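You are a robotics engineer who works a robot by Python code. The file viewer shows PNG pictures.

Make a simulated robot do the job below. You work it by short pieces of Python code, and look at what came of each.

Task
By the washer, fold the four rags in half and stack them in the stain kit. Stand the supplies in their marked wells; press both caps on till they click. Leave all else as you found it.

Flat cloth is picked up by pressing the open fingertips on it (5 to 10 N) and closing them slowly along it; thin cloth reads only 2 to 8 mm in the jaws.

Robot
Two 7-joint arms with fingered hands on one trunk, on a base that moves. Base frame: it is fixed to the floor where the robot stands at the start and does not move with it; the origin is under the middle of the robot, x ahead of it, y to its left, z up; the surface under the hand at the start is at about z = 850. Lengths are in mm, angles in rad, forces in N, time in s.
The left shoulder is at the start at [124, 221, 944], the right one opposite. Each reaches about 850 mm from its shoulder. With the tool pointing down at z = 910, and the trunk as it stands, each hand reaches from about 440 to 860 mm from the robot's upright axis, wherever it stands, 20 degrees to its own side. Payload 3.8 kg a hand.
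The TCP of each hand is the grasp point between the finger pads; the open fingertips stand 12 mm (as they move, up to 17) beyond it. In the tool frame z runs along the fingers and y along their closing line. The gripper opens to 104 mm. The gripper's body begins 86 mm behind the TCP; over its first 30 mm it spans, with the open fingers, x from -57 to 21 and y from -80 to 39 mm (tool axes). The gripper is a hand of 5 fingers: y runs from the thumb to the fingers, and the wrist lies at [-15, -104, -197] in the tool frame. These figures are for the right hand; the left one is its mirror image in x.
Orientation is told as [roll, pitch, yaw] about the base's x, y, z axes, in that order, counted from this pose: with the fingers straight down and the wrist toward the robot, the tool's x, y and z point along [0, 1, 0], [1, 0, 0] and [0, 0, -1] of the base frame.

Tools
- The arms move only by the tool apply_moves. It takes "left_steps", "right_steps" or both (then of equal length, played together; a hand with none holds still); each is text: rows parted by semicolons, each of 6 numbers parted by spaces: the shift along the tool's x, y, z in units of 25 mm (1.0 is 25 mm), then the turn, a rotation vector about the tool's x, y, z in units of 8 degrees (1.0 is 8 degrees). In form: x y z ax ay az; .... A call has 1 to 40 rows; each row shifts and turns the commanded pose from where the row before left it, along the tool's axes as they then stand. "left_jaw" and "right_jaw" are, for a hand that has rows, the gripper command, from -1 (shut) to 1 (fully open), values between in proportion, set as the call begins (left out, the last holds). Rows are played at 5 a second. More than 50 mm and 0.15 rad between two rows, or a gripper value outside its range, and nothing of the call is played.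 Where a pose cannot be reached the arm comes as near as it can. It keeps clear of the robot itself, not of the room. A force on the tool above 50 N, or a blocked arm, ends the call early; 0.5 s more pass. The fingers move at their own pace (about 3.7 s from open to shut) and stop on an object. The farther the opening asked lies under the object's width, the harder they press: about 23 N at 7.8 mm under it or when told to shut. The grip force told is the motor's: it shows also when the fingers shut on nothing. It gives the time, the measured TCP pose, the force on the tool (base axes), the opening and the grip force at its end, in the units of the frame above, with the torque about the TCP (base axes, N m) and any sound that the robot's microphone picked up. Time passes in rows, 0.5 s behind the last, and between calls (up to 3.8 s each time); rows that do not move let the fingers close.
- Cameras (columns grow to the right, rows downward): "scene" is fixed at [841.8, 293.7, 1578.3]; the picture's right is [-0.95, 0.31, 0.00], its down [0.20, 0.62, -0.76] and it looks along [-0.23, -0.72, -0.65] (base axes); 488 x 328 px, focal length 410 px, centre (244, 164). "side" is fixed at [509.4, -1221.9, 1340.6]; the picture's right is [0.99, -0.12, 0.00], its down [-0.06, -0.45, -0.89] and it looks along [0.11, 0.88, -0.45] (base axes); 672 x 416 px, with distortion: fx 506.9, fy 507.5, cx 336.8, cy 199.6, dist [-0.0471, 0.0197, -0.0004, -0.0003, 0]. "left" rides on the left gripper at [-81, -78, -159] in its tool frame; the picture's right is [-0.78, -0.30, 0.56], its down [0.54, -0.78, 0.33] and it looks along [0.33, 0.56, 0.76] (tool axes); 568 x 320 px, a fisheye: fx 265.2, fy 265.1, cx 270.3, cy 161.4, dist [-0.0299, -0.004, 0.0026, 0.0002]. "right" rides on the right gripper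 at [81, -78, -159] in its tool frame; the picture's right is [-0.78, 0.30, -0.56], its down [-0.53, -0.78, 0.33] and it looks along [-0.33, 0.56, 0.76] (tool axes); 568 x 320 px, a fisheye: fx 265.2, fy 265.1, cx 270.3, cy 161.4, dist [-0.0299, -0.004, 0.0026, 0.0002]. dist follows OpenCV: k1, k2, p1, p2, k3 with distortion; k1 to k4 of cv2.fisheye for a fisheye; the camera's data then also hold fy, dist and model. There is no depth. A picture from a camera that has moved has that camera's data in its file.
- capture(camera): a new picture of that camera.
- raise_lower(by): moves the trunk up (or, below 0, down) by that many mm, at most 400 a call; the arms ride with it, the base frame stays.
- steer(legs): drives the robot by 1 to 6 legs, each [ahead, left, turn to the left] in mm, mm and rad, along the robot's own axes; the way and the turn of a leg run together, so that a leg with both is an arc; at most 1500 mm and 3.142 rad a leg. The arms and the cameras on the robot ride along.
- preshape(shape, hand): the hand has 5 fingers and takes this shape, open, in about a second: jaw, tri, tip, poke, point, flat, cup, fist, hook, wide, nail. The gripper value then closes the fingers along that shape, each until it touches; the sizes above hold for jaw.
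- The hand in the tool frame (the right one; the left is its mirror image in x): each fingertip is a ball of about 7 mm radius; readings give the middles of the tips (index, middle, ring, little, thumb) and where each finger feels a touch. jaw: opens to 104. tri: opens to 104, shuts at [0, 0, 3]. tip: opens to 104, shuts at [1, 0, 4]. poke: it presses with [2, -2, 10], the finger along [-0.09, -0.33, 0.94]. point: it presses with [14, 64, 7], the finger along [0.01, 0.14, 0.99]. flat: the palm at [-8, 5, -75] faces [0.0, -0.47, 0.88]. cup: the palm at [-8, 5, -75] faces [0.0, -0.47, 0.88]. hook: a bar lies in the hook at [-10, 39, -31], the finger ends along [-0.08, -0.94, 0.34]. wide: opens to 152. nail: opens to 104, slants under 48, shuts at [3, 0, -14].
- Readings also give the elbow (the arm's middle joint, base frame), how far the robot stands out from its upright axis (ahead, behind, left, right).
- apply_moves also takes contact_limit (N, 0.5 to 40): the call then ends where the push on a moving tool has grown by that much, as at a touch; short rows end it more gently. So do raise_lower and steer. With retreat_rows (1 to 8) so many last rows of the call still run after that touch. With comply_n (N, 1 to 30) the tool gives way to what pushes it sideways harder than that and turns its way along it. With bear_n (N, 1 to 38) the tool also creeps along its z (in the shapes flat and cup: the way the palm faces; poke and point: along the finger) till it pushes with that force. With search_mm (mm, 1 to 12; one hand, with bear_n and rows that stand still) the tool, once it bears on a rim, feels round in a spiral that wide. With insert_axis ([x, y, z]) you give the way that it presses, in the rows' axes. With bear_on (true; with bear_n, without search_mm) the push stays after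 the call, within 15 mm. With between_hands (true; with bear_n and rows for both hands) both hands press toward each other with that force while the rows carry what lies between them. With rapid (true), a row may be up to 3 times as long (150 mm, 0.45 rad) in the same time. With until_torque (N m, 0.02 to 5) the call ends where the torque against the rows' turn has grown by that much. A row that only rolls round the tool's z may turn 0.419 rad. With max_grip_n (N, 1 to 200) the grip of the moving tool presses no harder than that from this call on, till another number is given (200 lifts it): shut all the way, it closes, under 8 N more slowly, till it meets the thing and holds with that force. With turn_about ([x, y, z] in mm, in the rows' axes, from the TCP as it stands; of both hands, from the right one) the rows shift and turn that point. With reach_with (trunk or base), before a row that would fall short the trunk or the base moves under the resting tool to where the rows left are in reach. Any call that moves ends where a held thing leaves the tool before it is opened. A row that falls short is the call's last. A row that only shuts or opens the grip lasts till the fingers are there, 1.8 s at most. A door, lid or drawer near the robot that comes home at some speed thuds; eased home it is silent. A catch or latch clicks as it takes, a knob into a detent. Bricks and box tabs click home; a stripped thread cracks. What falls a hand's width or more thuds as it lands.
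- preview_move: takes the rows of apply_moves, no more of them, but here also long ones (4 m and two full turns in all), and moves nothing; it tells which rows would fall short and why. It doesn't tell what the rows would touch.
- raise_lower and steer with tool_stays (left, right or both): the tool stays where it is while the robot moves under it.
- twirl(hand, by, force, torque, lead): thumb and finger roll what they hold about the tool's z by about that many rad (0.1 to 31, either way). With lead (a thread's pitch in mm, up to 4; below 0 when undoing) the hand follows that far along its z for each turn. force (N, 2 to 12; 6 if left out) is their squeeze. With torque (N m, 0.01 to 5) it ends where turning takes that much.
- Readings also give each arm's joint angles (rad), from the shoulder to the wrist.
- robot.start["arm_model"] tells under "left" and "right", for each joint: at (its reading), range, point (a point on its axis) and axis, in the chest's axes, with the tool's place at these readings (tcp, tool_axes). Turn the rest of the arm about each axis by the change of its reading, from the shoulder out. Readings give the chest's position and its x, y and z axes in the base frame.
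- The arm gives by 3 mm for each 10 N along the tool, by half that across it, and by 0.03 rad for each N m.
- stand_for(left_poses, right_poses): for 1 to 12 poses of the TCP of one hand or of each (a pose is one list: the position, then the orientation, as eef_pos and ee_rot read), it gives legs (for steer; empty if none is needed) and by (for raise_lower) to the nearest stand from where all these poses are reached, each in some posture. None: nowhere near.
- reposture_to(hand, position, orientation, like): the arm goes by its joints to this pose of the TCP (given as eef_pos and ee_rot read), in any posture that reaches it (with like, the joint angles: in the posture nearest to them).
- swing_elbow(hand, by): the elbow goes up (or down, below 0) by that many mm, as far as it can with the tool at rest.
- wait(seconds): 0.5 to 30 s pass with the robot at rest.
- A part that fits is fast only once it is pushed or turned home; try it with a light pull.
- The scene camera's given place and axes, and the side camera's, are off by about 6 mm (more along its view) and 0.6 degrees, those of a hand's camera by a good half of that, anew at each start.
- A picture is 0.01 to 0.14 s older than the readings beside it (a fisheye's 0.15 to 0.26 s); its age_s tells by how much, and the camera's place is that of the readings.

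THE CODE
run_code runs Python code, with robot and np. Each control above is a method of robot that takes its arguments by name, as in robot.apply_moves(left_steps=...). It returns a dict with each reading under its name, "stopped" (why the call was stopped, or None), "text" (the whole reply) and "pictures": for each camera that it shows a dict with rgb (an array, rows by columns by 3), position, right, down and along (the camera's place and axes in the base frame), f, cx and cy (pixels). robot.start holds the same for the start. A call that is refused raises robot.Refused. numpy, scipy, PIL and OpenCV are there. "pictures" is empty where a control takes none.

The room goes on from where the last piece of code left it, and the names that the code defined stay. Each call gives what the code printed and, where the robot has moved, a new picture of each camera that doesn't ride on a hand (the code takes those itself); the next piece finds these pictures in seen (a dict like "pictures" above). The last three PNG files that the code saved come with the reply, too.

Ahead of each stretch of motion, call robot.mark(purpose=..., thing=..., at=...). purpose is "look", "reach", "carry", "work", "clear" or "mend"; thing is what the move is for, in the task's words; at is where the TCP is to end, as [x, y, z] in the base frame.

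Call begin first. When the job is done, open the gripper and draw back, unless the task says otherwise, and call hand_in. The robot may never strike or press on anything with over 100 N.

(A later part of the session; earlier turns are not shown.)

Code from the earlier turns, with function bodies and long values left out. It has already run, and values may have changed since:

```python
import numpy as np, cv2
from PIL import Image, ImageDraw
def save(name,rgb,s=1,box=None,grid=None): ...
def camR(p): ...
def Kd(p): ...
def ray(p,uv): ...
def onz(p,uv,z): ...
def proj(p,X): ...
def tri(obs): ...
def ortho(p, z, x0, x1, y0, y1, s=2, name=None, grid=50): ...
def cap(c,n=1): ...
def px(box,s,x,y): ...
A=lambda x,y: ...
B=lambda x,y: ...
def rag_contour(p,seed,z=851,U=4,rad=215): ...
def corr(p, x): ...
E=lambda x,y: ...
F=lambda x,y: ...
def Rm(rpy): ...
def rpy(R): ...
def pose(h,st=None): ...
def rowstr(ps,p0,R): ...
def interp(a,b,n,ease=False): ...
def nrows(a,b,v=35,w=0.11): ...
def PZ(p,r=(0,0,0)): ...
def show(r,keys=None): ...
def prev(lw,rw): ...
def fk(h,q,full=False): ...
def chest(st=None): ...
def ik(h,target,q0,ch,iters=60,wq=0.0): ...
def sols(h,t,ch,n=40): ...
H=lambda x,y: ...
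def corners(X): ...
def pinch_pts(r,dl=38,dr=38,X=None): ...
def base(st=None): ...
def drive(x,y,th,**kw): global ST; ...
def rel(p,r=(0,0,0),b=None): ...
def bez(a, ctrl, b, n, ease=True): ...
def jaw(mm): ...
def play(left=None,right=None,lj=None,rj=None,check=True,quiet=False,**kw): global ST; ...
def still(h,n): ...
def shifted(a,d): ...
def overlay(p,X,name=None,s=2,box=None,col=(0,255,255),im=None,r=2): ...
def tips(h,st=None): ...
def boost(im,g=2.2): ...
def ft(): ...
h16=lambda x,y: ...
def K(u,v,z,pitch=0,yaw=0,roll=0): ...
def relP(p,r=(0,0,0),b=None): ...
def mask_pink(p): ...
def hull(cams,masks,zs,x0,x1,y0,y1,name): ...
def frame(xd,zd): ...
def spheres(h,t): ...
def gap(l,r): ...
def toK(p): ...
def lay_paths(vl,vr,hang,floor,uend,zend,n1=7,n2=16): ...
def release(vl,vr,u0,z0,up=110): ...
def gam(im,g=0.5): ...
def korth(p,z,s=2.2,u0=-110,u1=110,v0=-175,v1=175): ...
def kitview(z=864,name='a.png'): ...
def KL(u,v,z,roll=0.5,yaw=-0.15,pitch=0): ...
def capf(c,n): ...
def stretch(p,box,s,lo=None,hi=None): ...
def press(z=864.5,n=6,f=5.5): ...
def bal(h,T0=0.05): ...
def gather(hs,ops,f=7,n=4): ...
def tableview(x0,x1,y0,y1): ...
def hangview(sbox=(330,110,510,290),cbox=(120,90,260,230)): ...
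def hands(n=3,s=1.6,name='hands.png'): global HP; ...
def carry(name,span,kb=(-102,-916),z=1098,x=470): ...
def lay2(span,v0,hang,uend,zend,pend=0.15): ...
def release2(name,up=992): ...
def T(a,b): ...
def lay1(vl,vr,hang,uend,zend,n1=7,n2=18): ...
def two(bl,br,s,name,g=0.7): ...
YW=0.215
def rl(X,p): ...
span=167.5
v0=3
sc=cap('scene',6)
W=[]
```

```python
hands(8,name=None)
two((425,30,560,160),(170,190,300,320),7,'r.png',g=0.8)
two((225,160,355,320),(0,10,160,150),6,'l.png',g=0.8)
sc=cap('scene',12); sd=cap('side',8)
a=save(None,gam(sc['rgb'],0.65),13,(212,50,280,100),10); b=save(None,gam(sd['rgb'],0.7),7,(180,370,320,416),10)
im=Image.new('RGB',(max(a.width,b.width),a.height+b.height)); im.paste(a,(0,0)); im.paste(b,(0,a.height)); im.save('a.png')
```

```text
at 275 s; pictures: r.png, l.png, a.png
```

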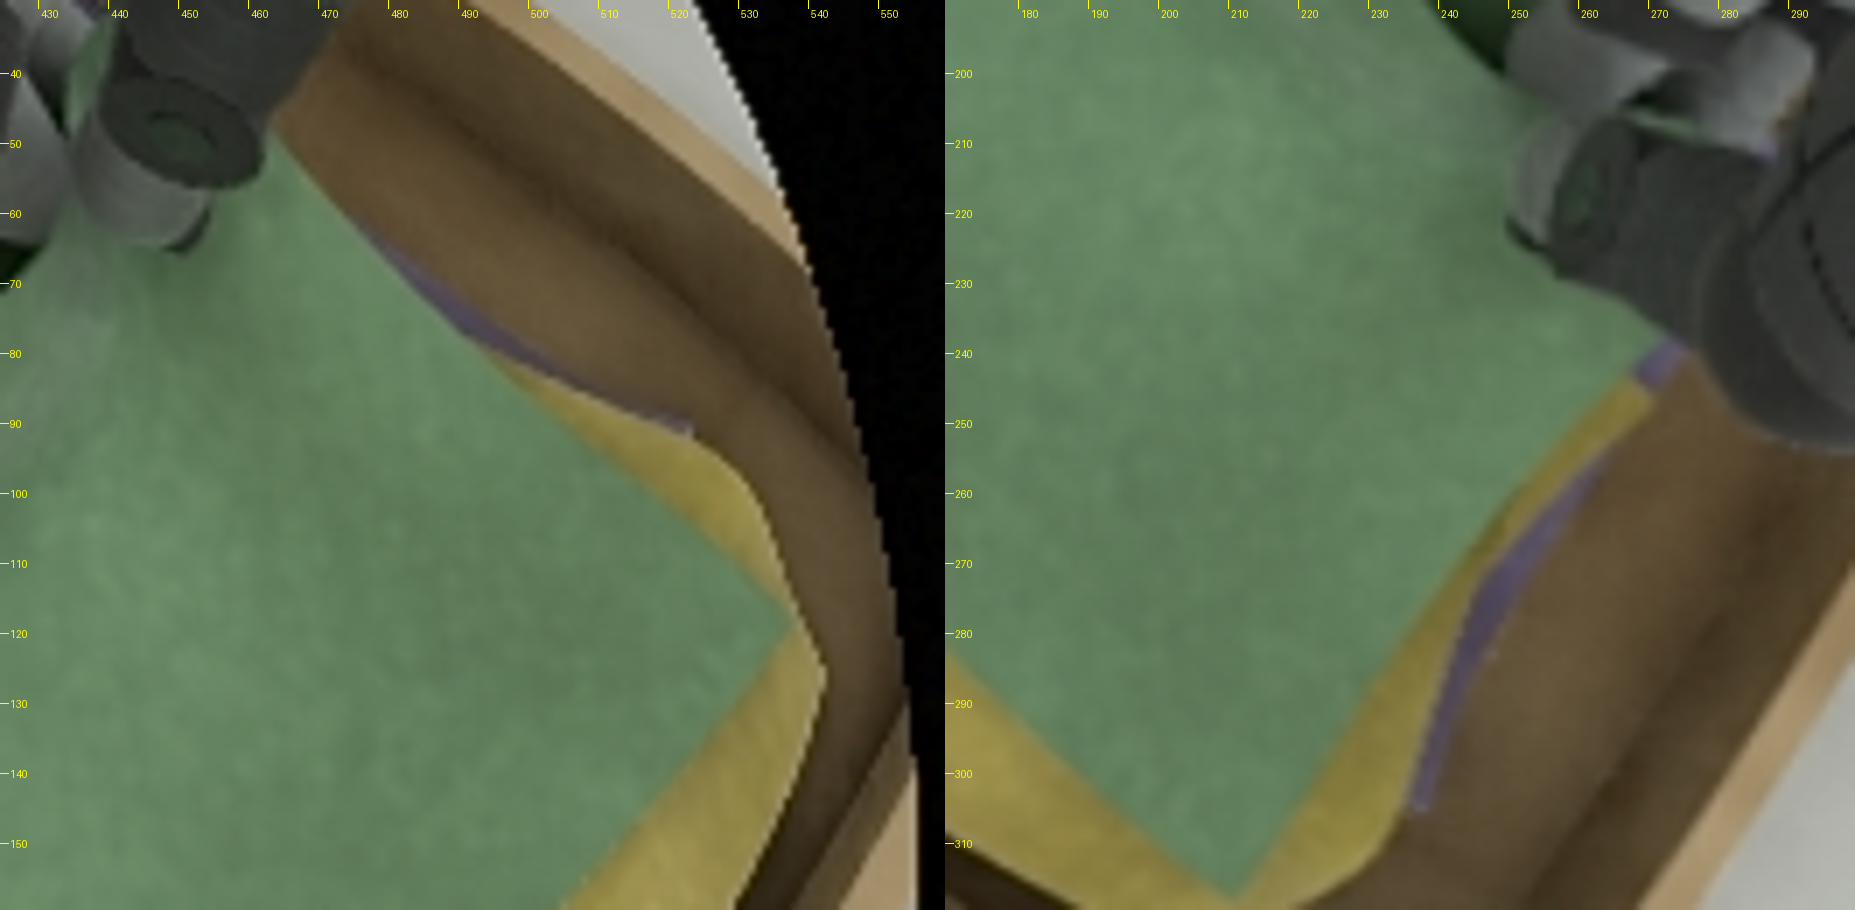

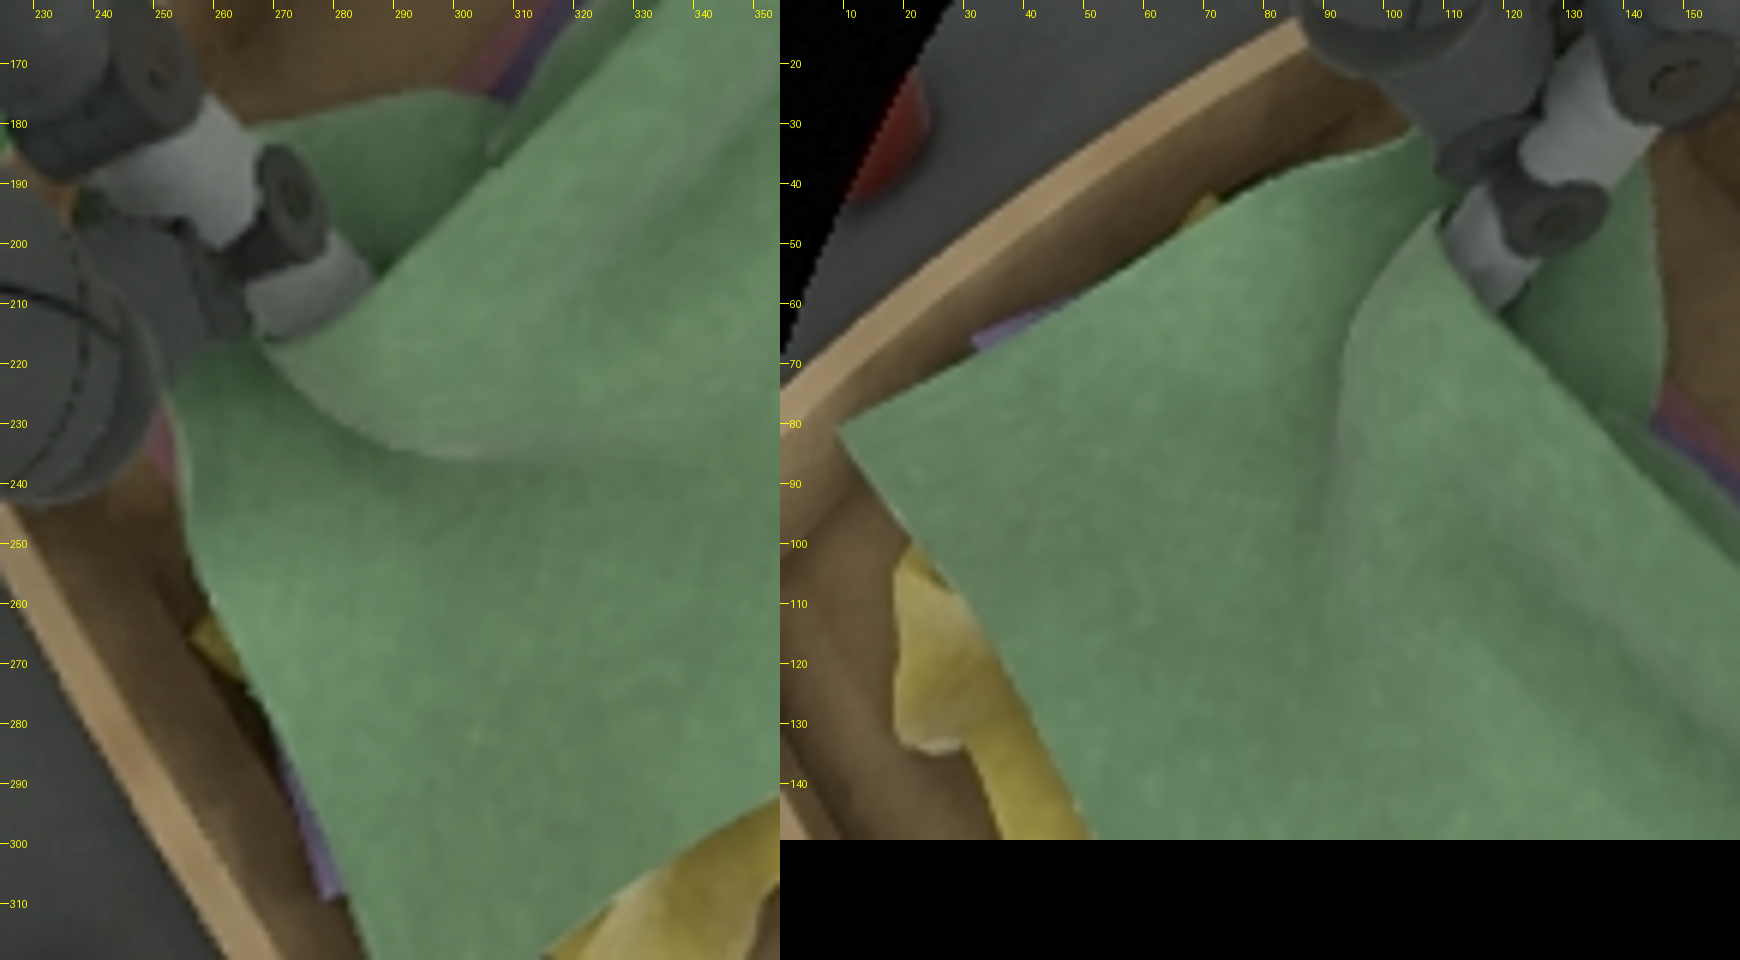

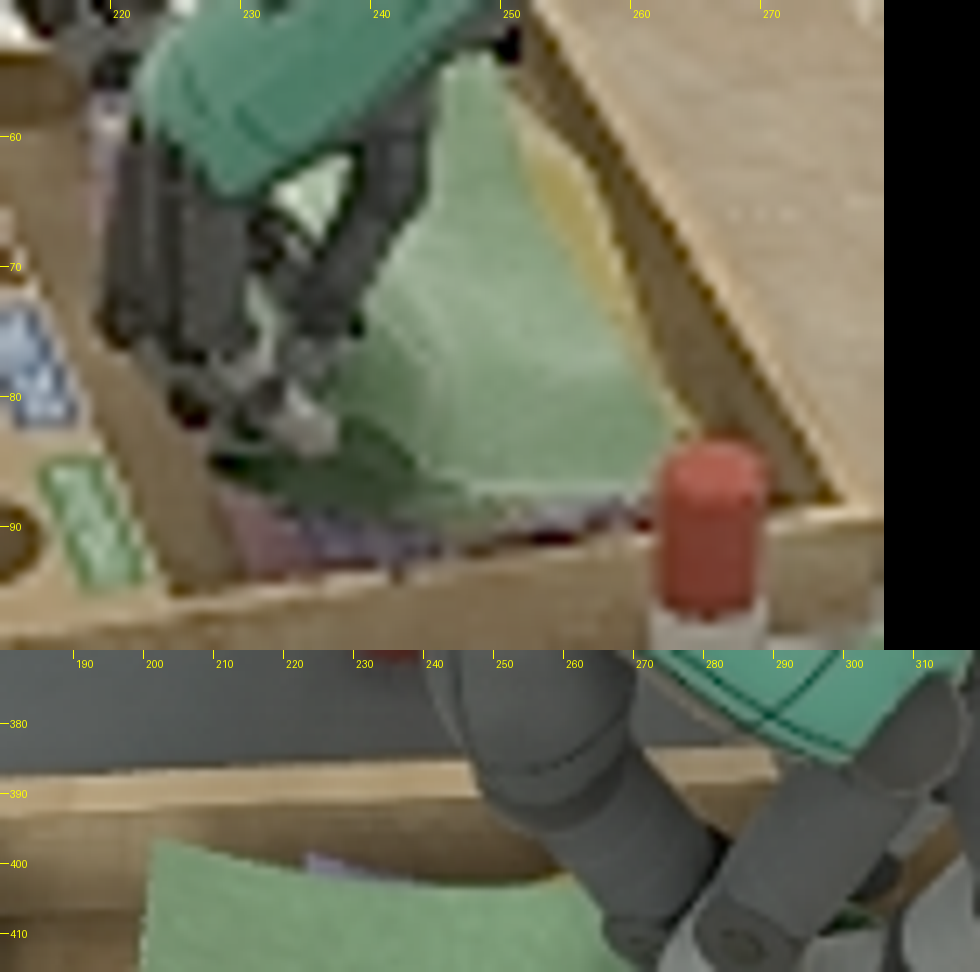

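```python
W=[]
for h,v,y_,r_ in (('left',v0+span/2,-0.225,-0.13),('right',v0-span/2,0.225,0.13)):
    W.append(interp(pose(h),K(52,v,904,0.35,y_,r_),6))
print([gap(a,b)[0] for a,b in zip(*W)], gap(pose('left'),pose('right')))
robot.mark(purpose='work',thing='green rag',at=[float(v) for v in W[1][-1][0]])
play(W[0],W[1]); ft()
hands(6,name='h.png')
kitview(890)
sc=cap('scene',12); sd=cap('side',8)
a=save(None,gam(sc['rgb'],0.65),13,(212,50,280,100),10); b=save(None,gam(sd['rgb'],0.7),7,(180,370,320,416),10)
im=Image.new('RGB',(max(a.width,b.width),a.height+b.height)); im.paste(a,(0,0)); im.paste(b,(0,a.height)); im.save('b.png')
```

```text
[-8, -5, -1, 2, 6, 10] (-11, (np.int64(0), np.int64(0)))
t 276.9 stopped: None
left [511.6, -864.9, 904.2] [-0.124, 0.345, -0.279] F [-0.1, -0.7, 0.3] T [0.06, 0.0, 0.01] w 1.8 g 22.9 q [1.426, 0.421, -1.07, 1.241, 1.121, -1.499, 0.539] el [239.9, -615.0, 1055.1]
right [501.6, -1031.6, 904.7] [0.129, 0.345, 0.171] F [-0.4, 0.8, 0.5] T [-0.06, -0.04, -0.03] w 0.0 g 23.2 q [1.536, 0.454, -1.253, 1.229, 1.271, -1.405, 0.553] el [202.0, -1253.9, 1080.0]
{"left joints allow a turn about the tool's z of": [1.047, -1.396], "right joints allow a turn about the tool's z of": [1.396, -1.047], 'trunk travel left (down, up)': [-206.0, 250.0], 'robot x, y, heading': [-102.8, -908.4, -0.067], 'stands out': [690.0, 340.0, 400.0, 400.0], 'chest position': [-87.1, -911.4, 1132.2]}
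['left_fingertips: [[-6.2, -2.9, 2.2], [11.2, 19.2, 1.5], [27.4, 4.6, -0.5], [43.0, 8.3, -11.8], [4.8, 11.0, -4.3]]', 'right_fingertips: [[7.3, -0.6, 3.2], [-10.2, 2.1, 3.0], [-26.8, 0.3, -0.6], [-42.5, 1.7, -12.7], [1.6, -12.3, 1.9]]']
at 277 s; pictures: scene, side, h.png, a.png, b.png
```

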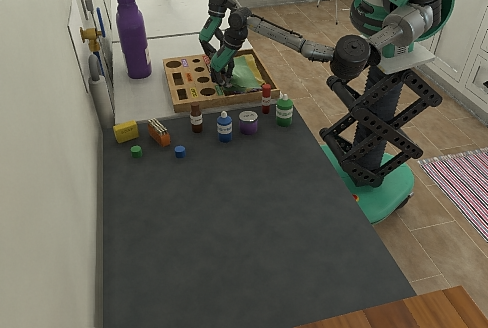

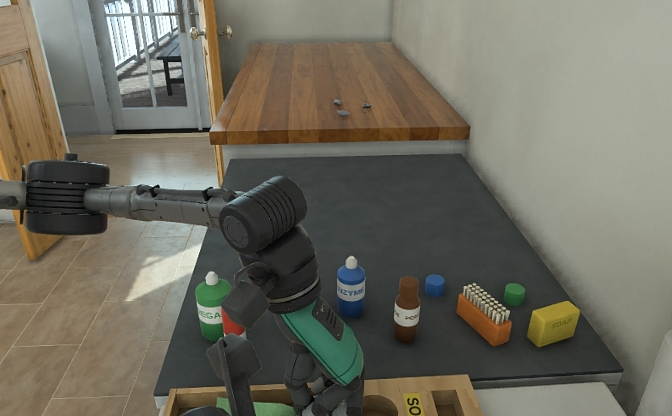

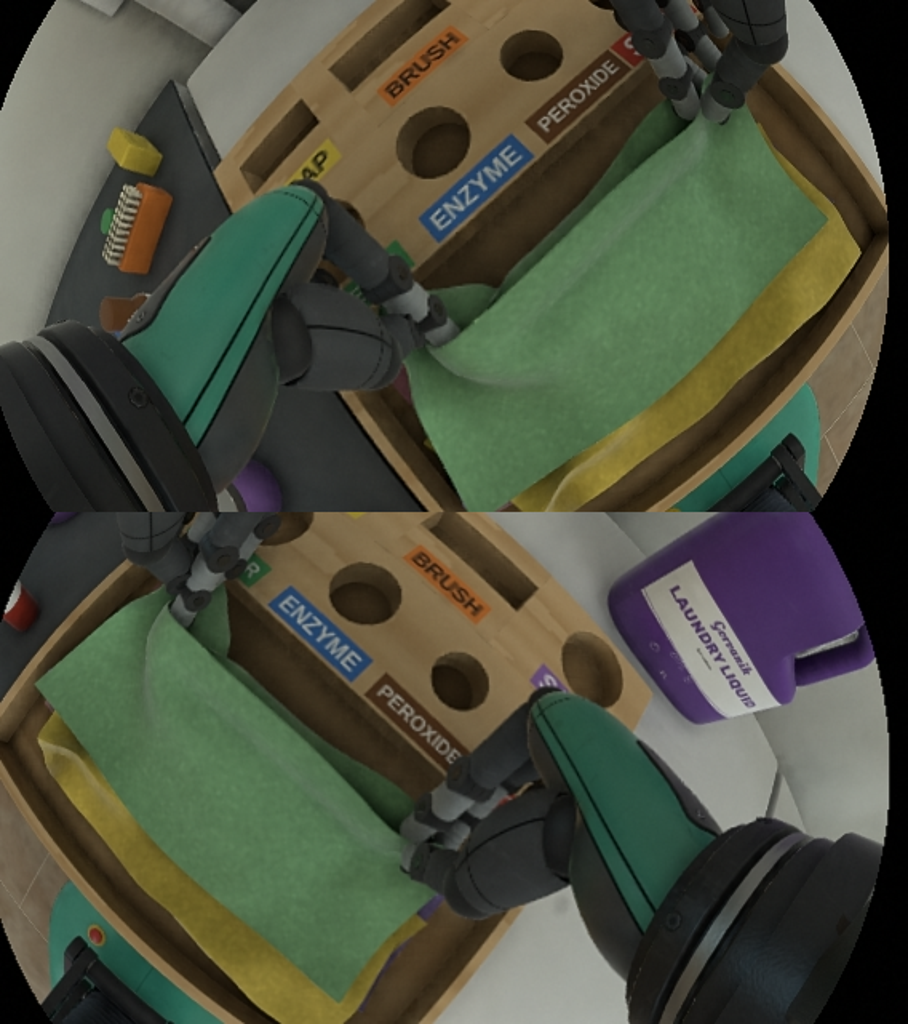

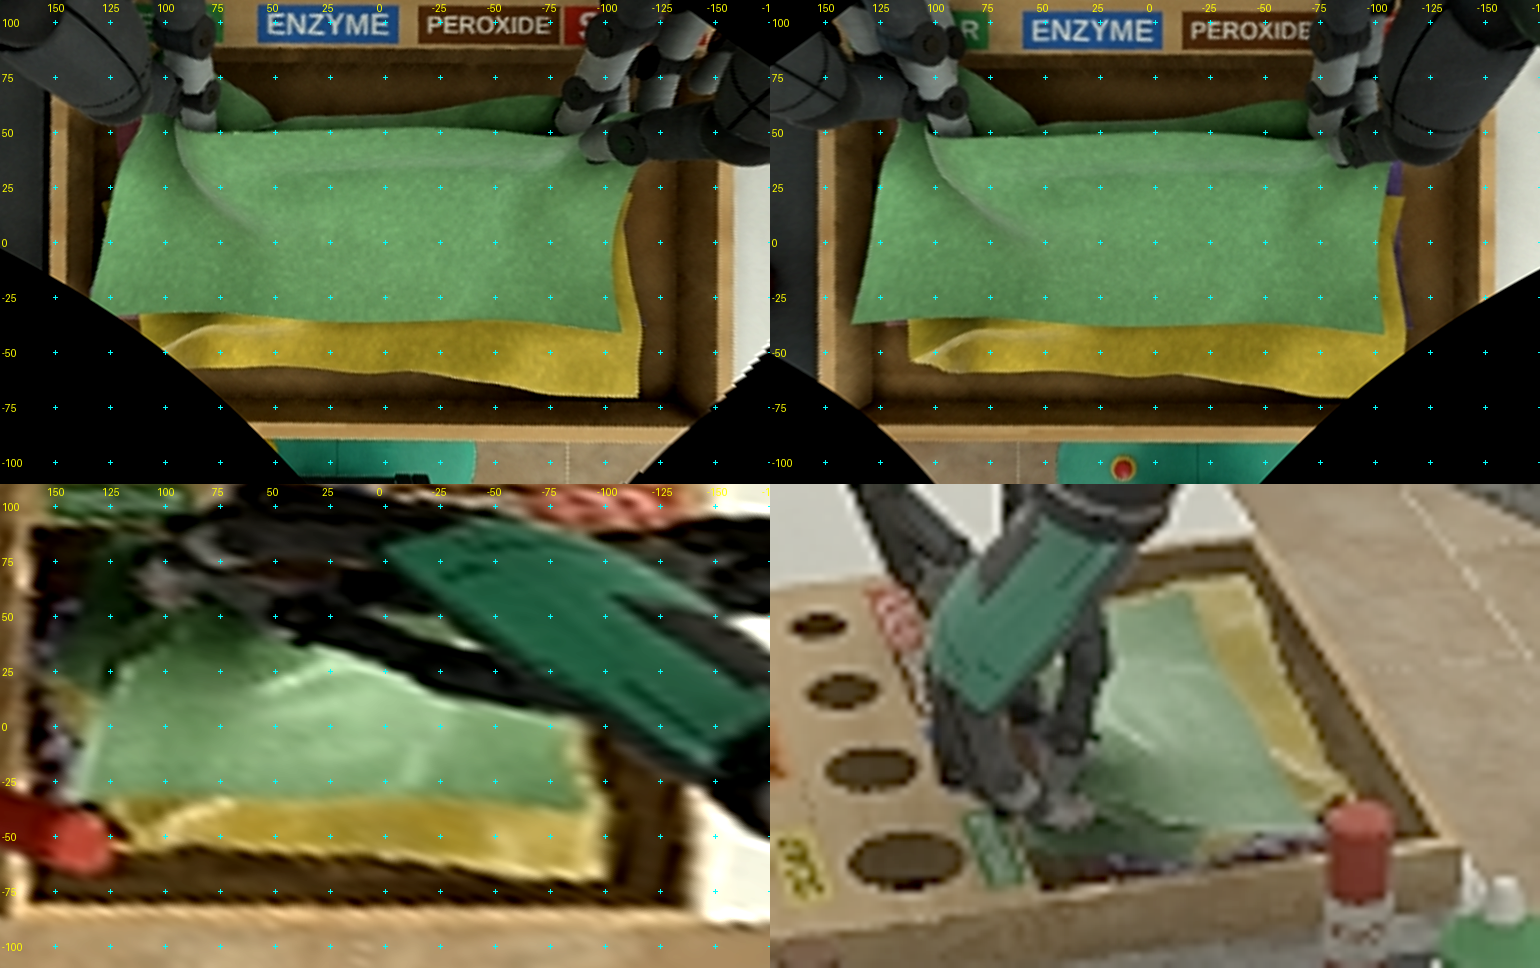

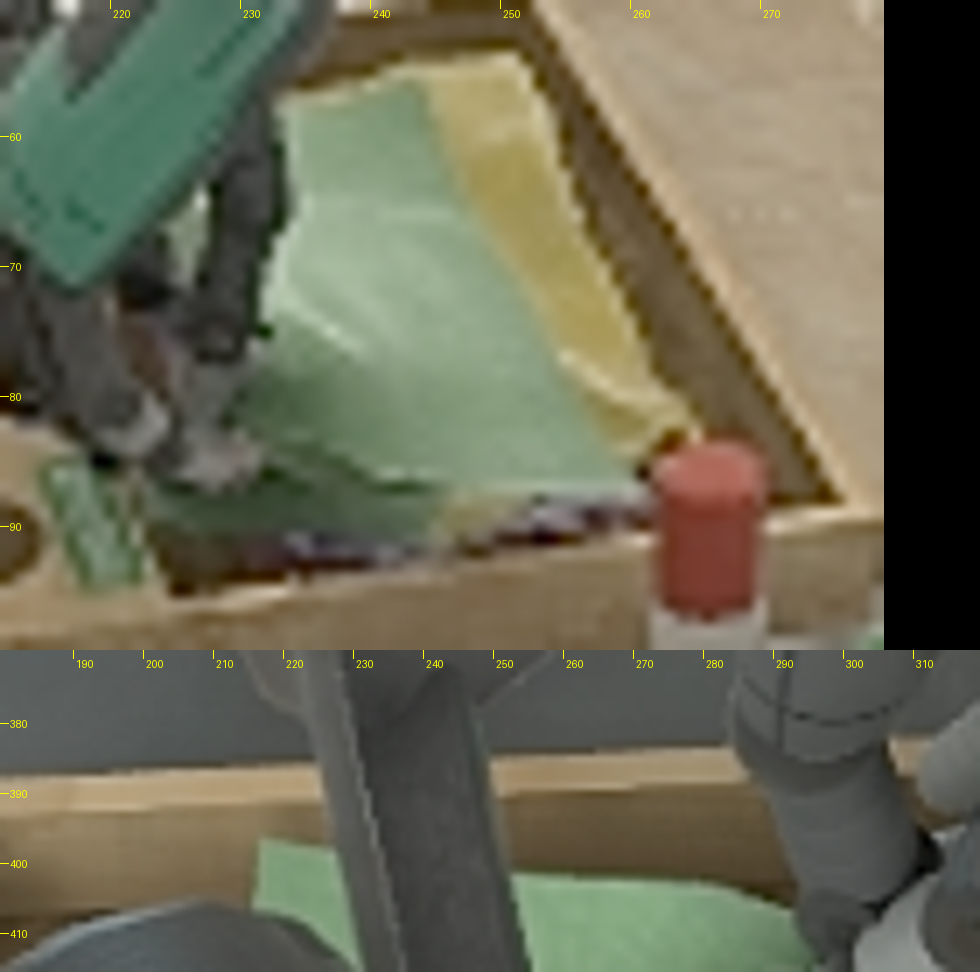

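```python
W=[]
for h,v,y_,r_ in (('left',v0+span/2,-0.225,-0.15),('right',v0-span/2,0.225,0.15)):
    W.append(interp(pose(h),K(47,v,930,0.52,y_,r_),5))
print([gap(a,b)[0] for a,b in zip(*W)])
robot.mark(purpose='mend',thing='green rag',at=[float(v) for v in W[1][-1][0]])
play(W[0],W[1]); ft()
def look3():
    hands(6,name='h.png'); kitview(890)
    sc=cap('scene',12); sd=cap('side',8)
    a=save(None,gam(sc['rgb'],0.65),13,(212,50,280,100),10); b=save(None,gam(sd['rgb'],0.7),7,(180,370,320,416),10)
    im=Image.new('RGB',(max(a.width,b.width),a.height+b.height)); im.paste(a,(0,0)); im.paste(b,(0,a.height)); im.save('b.png')
look3()
```

```text
[8, 6, 5, 4, 2]
t 278.4 stopped: None
left [505.7, -863.7, 930.5] [-0.152, 0.524, -0.283] F [0.1, -0.8, 0.1] T [0.05, 0.0, -0.01] w 1.8 g 23.3 q [1.522, 0.304, -1.052, 1.004, 1.21, -1.662, 0.468] el [252.8, -649.1, 1079.1]
right [497.0, -1031.2, 929.8] [0.148, 0.524, 0.169] F [-0.2, 0.7, 0.1] T [-0.04, -0.05, -0.02] w 0.0 g 23.1 q [1.611, 0.319, -1.234, 0.977, 1.365, -1.585, 0.466] el [218.0, -1218.0, 1100.0]
{"left joints allow a turn about the tool's z of": [0.873, -1.047], "right joints allow a turn about the tool's z of": [1.047, -0.873], 'trunk travel left (down, up)': [-206.0, 250.0], 'robot x, y, heading': [-102.8, -908.4, -0.067], 'stands out': [690.0, 340.0, 360.0, 360.0], 'chest position': [-86.8, -911.3, 1132.2]}
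['left_fingertips: [[-6.2, -2.9, 2.2], [11.2, 19.2, 1.5], [27.4, 4.6, -0.5], [43.0, 8.3, -11.8], [4.8, 11.0, -4.3]]', 'right_fingertips: [[7.5, 1.5, 3.1], [-10.2, 2.1, 3.0], [-26.8, 0.3, -0.6], [-42.5, 1.7, -12.7], [1.6, -12.3, 1.9]]']
at 278 s; pictures: scene, side, h.png, a.png, b.png
```

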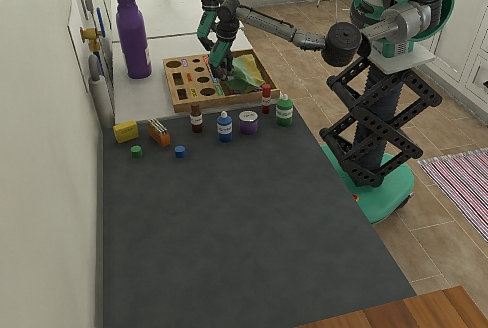

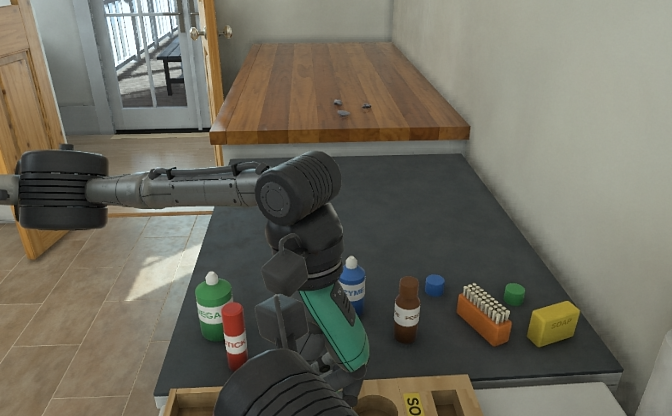

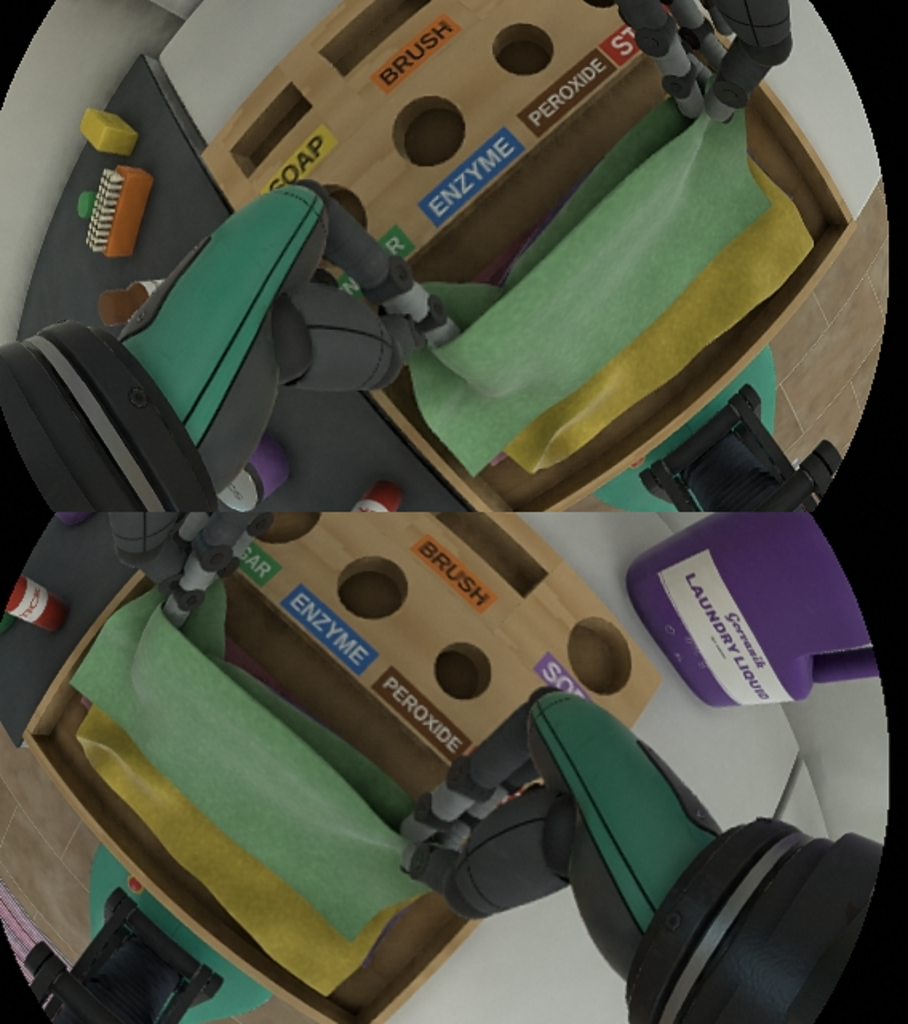

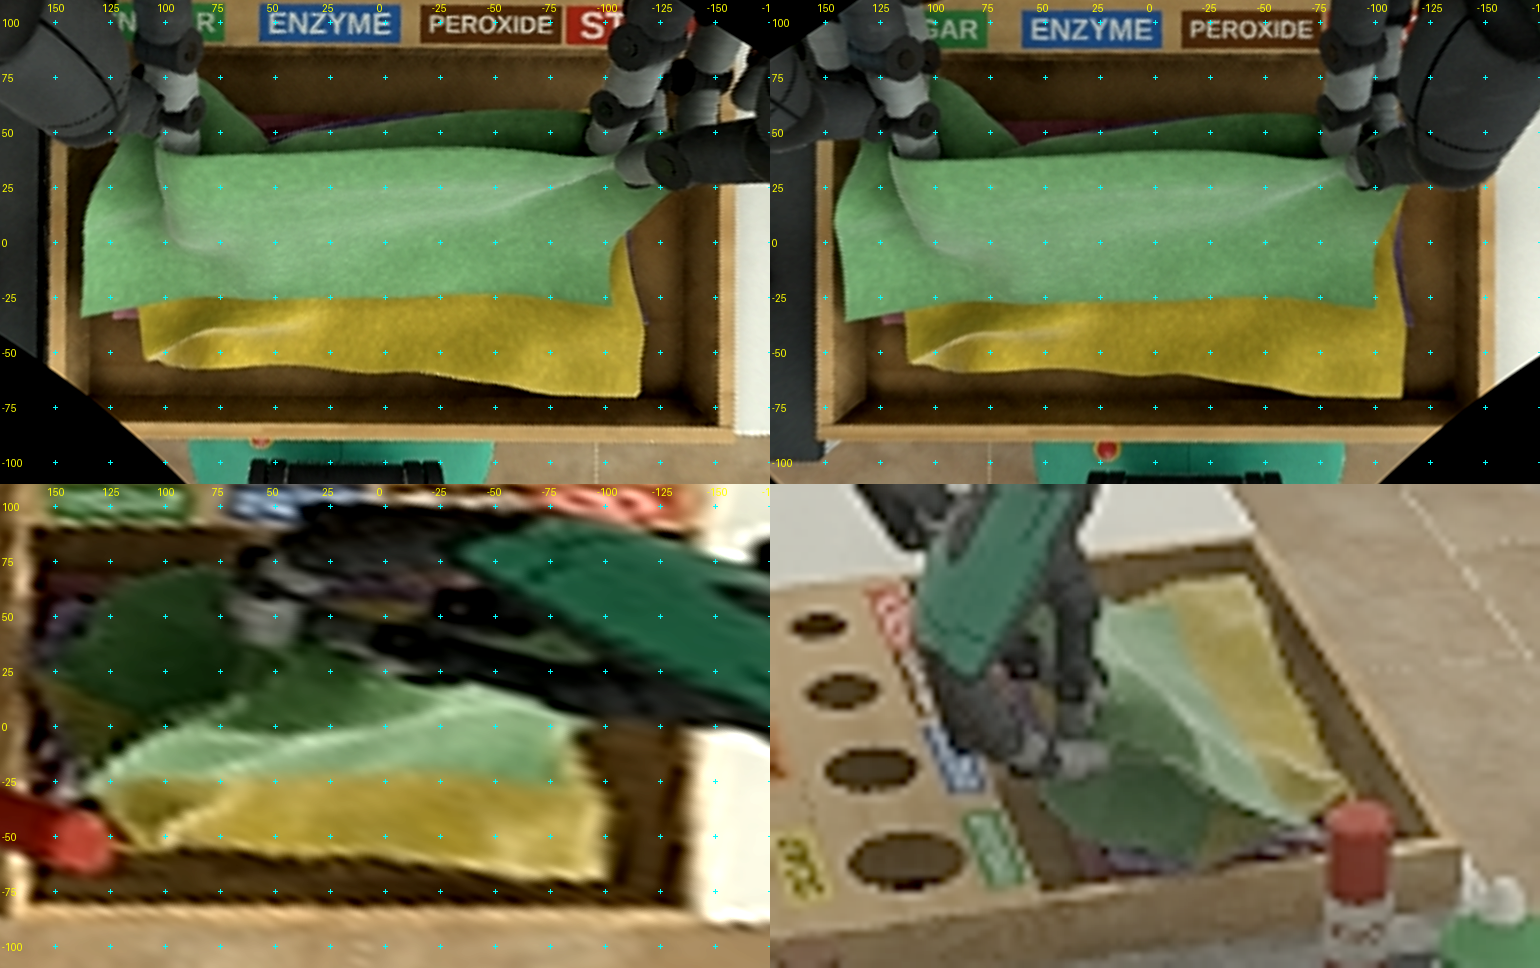

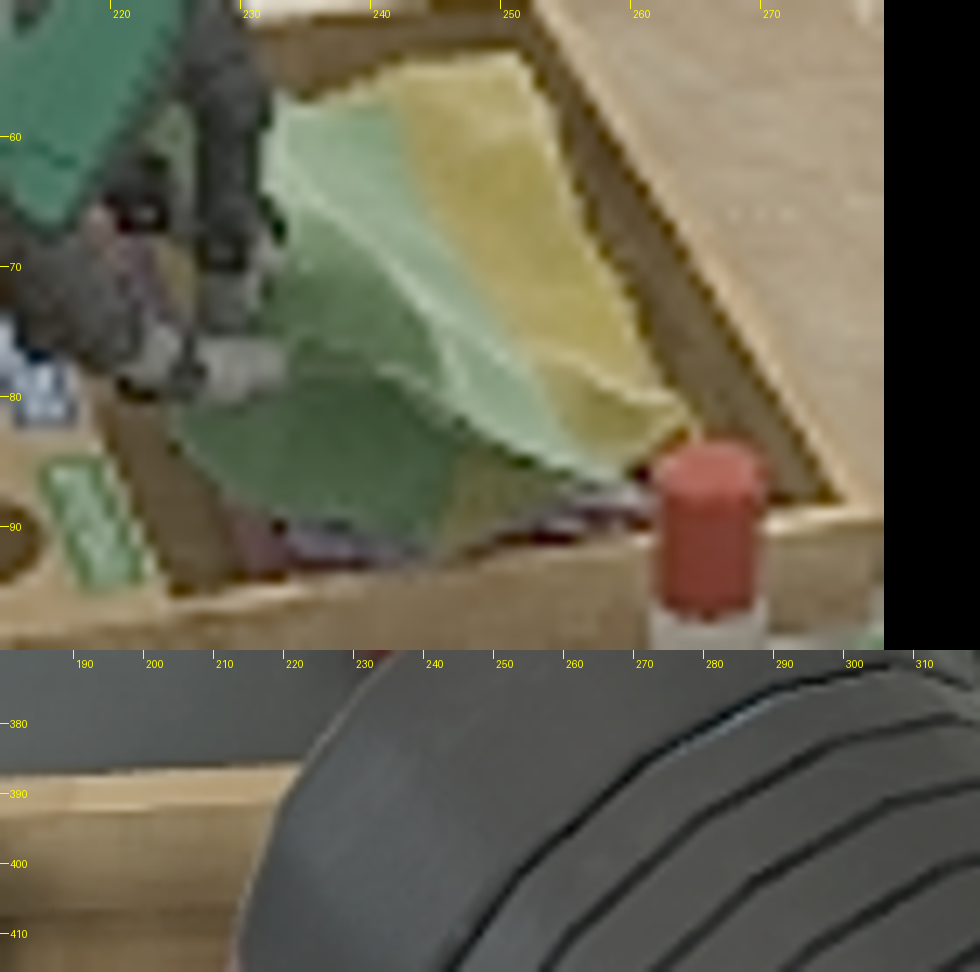

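```python
W=[]
for h,v,y_,r_ in (('left',v0+span/2,-0.225,-0.1),('right',v0-span/2,0.225,0.1)):
    W.append(bez(pose(h),[K(35,v,910)[0]],K(6,v,905,0.3,y_,r_),8))
print([gap(a,b)[0] for a,b in zip(*W)])
robot.mark(purpose='mend',thing='green rag',at=[float(v) for v in W[1][-1][0]])
play(W[0],W[1]); ft()
look3()
```

```text
[2, 3, 3, 3, 4, 4, 4, 5]
t 280.5 stopped: None
left [465.4, -861.7, 904.2] [-0.098, 0.305, -0.272] F [0.3, -0.6, 0.1] T [0.02, 0.04, 0.01] w 1.8 g 23.0 q [1.365, 0.555, -1.079, 1.552, 1.093, -1.518, 0.693] el [223.1, -578.1, 1043.9]
right [456.6, -1029.2, 904.4] [0.099, 0.3, 0.173] F [-0.1, 1.0, 0.5] T [-0.07, -0.03, -0.04] w 0.0 g 23.0 q [1.503, 0.597, -1.269, 1.541, 1.223, -1.405, 0.707] el [181.2, -1291.0, 1074.9]
{"left joints allow a turn about the tool's z of": [1.745, -1.92], "right joints allow a turn about the tool's z of": [1.92, -1.571], 'trunk travel left (down, up)': [-206.0, 250.0], 'robot x, y, heading': [-102.8, -908.4, -0.067], 'stands out': [640.0, 340.0, 430.0, 440.0], 'chest position': [-87.1, -911.3, 1132.6]}
['left_fingertips: [[-6.2, -2.9, 2.2], [11.2, 19.2, 1.5], [27.4, 4.6, -0.5], [43.0, 8.3, -11.8], [4.8, 11.0, -4.3]]', 'right_fingertips: [[7.5, 1.5, 3.1], [-10.2, 2.1, 3.0], [-26.8, 0.3, -0.6], [-42.5, 1.7, -12.7], [1.6, -12.3, 1.9]]']
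at 281 s; pictures: scene, side, h.png, a.png, b.png
```

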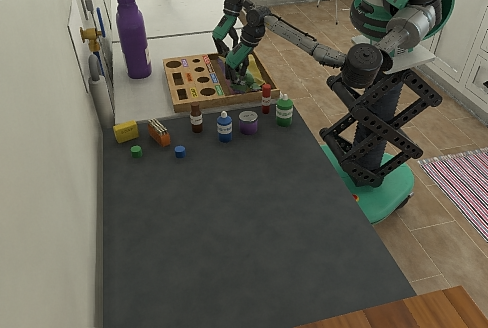

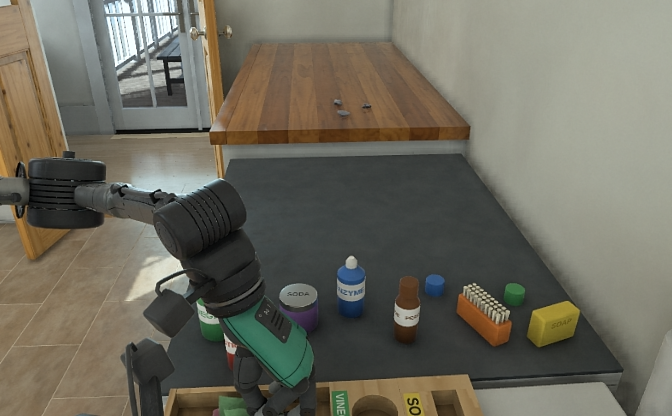

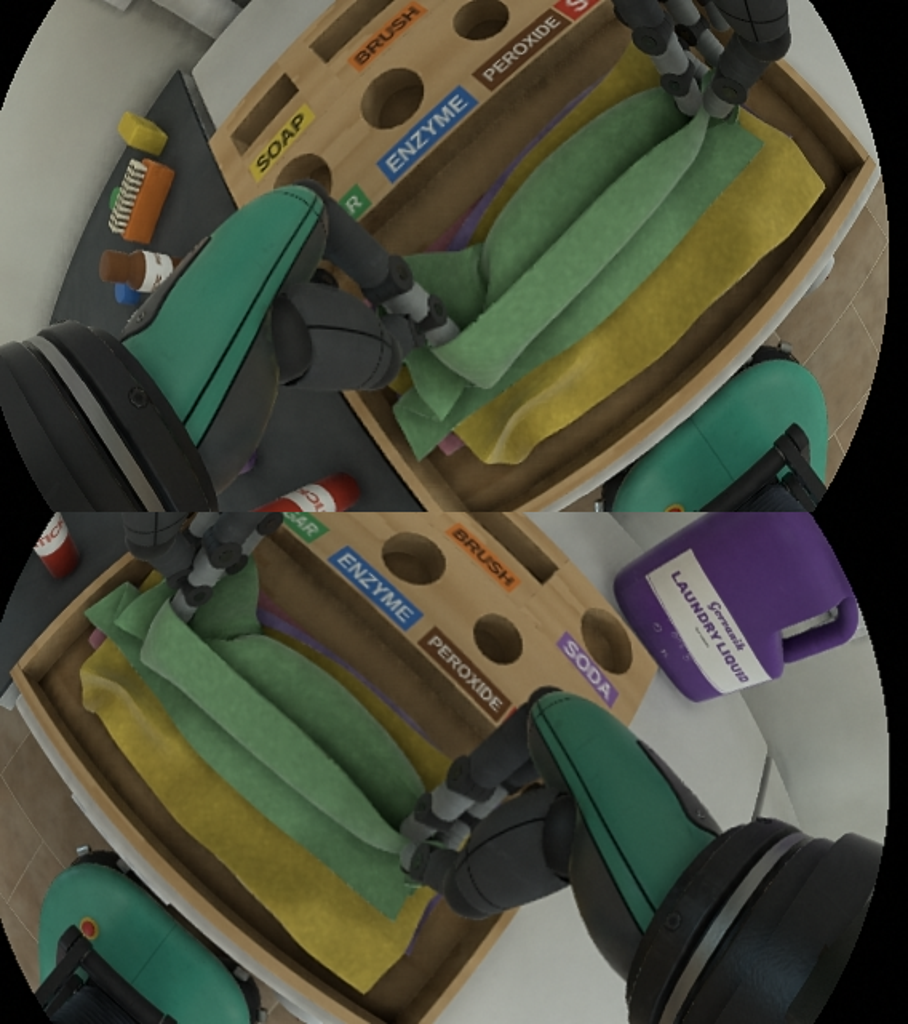

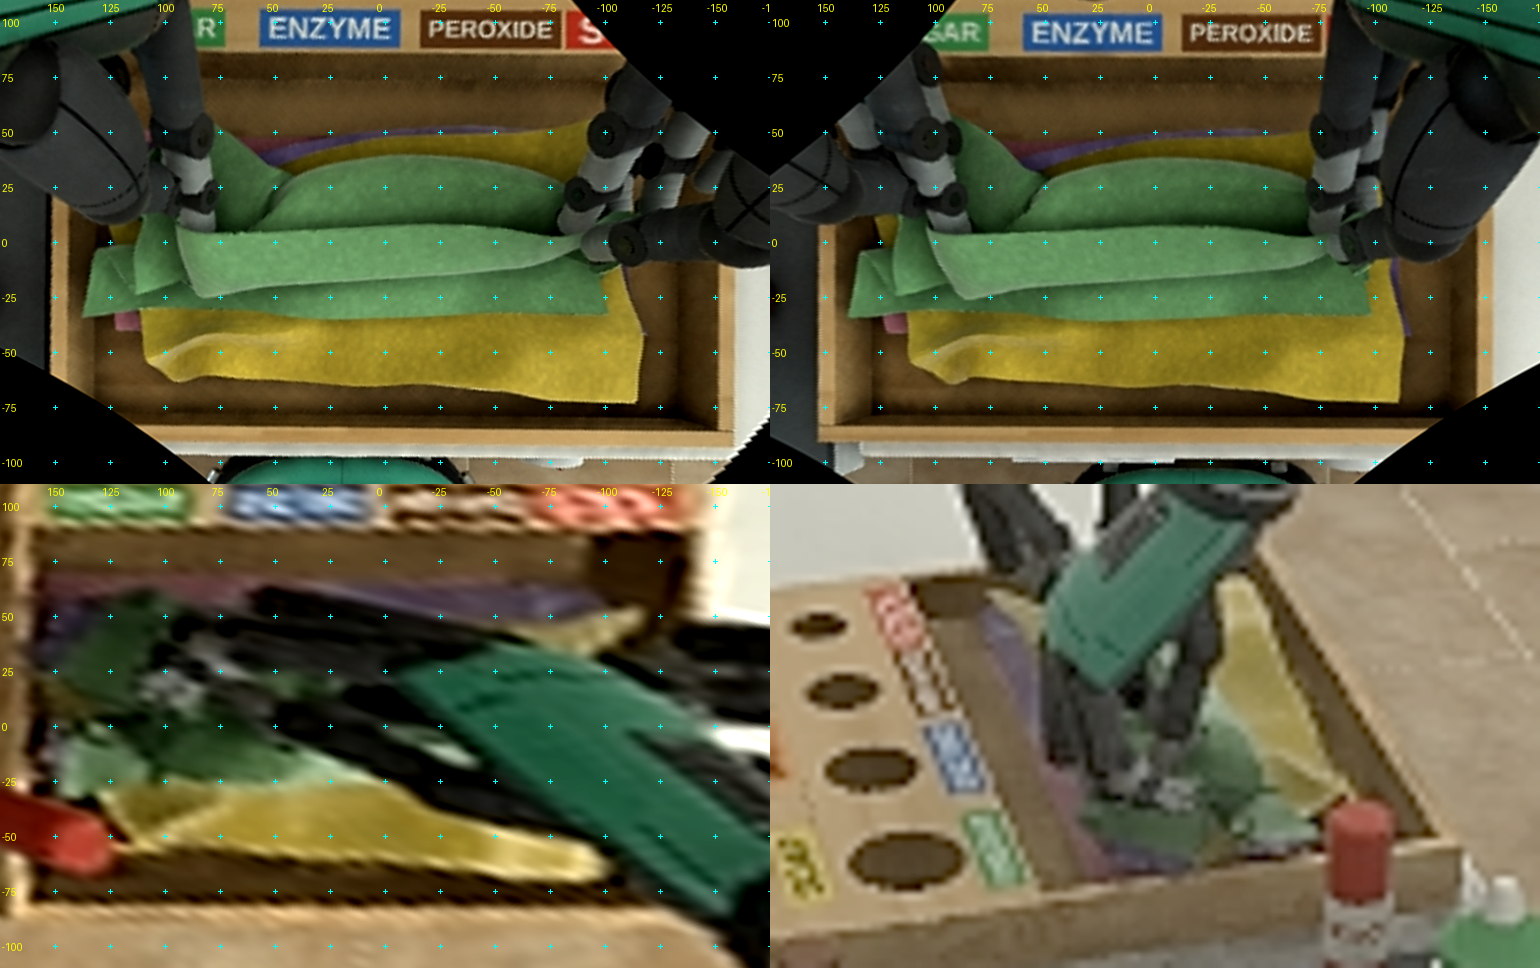

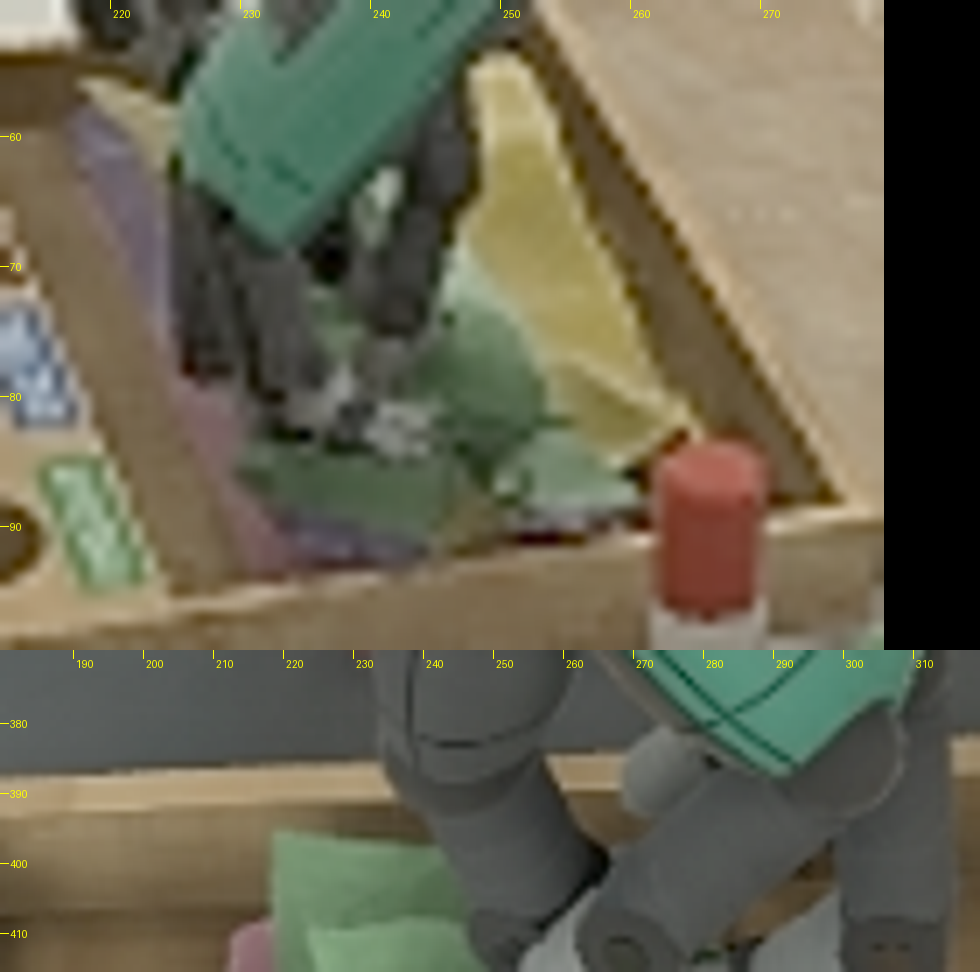

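```python
a=pose('left'); g=K(11,v0+span/2,902,0.22,-0.225,-0.1)
print(gap(g,pose('right')))
play(interp(a,g,3)+[g]*2,None,jaw(15),None); ft()
hands(6,name='h.png')
two((205,145,335,300),(40,0,190,130),6,'l.png',g=0.8)
sc=cap('scene',12); sd=cap('side',8)
a=save(None,gam(sc['rgb'],0.65),13,(212,50,280,100),10); b=save(None,gam(sd['rgb'],0.7),7,(180,370,320,416),10)
im=Image.new('RGB',(max(a.width,b.width),a.height+b.height)); im.paste(a,(0,0)); im.paste(b,(0,a.height)); im.save('b.png')
```

```text
(9, (np.int64(0), np.int64(0)))
t 281.8 stopped: None
left [470.3, -862.5, 902.1] [-0.1, 0.213, -0.283] F [0.1, 0.0, 0.2] T [0.01, 0.03, -0.01] w 15.0 g 0.1 q [1.332, 0.597, -1.073, 1.623, 1.037, -1.443, 0.709] el [215.9, -566.1, 1039.1]
{'left_mean force': [0.12, -0.19, 0.25], 'right_mean force': [-0.1, 0.2, 0.41], "left joints allow a turn about the tool's z of": [1.745, -1.92], 'trunk travel left (down, up)': [-206.0, 250.0], 'robot x, y, heading': [-102.8, -908.4, -0.067], 'stands out': [640.0, 340.0, 440.0, 440.0], 'chest position': [-87.0, -911.4, 1132.6]}
['left_fingertips: [[-5.6, 15.7, 4.3], [10.1, 15.5, 4.1], [27.8, 14.8, -0.6], [41.9, 16.8, -12.1], [0.0, -16.2, 2.3]]', 'right_fingertips: [[7.5, 1.5, 3.1], [-10.2, 2.1, 3.0], [-26.8, 0.3, -0.6], [-42.5, 1.7, -12.7], [1.6, -12.3, 1.9]]']
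at 282 s; pictures: scene, side, h.png, l.png, b.png
```

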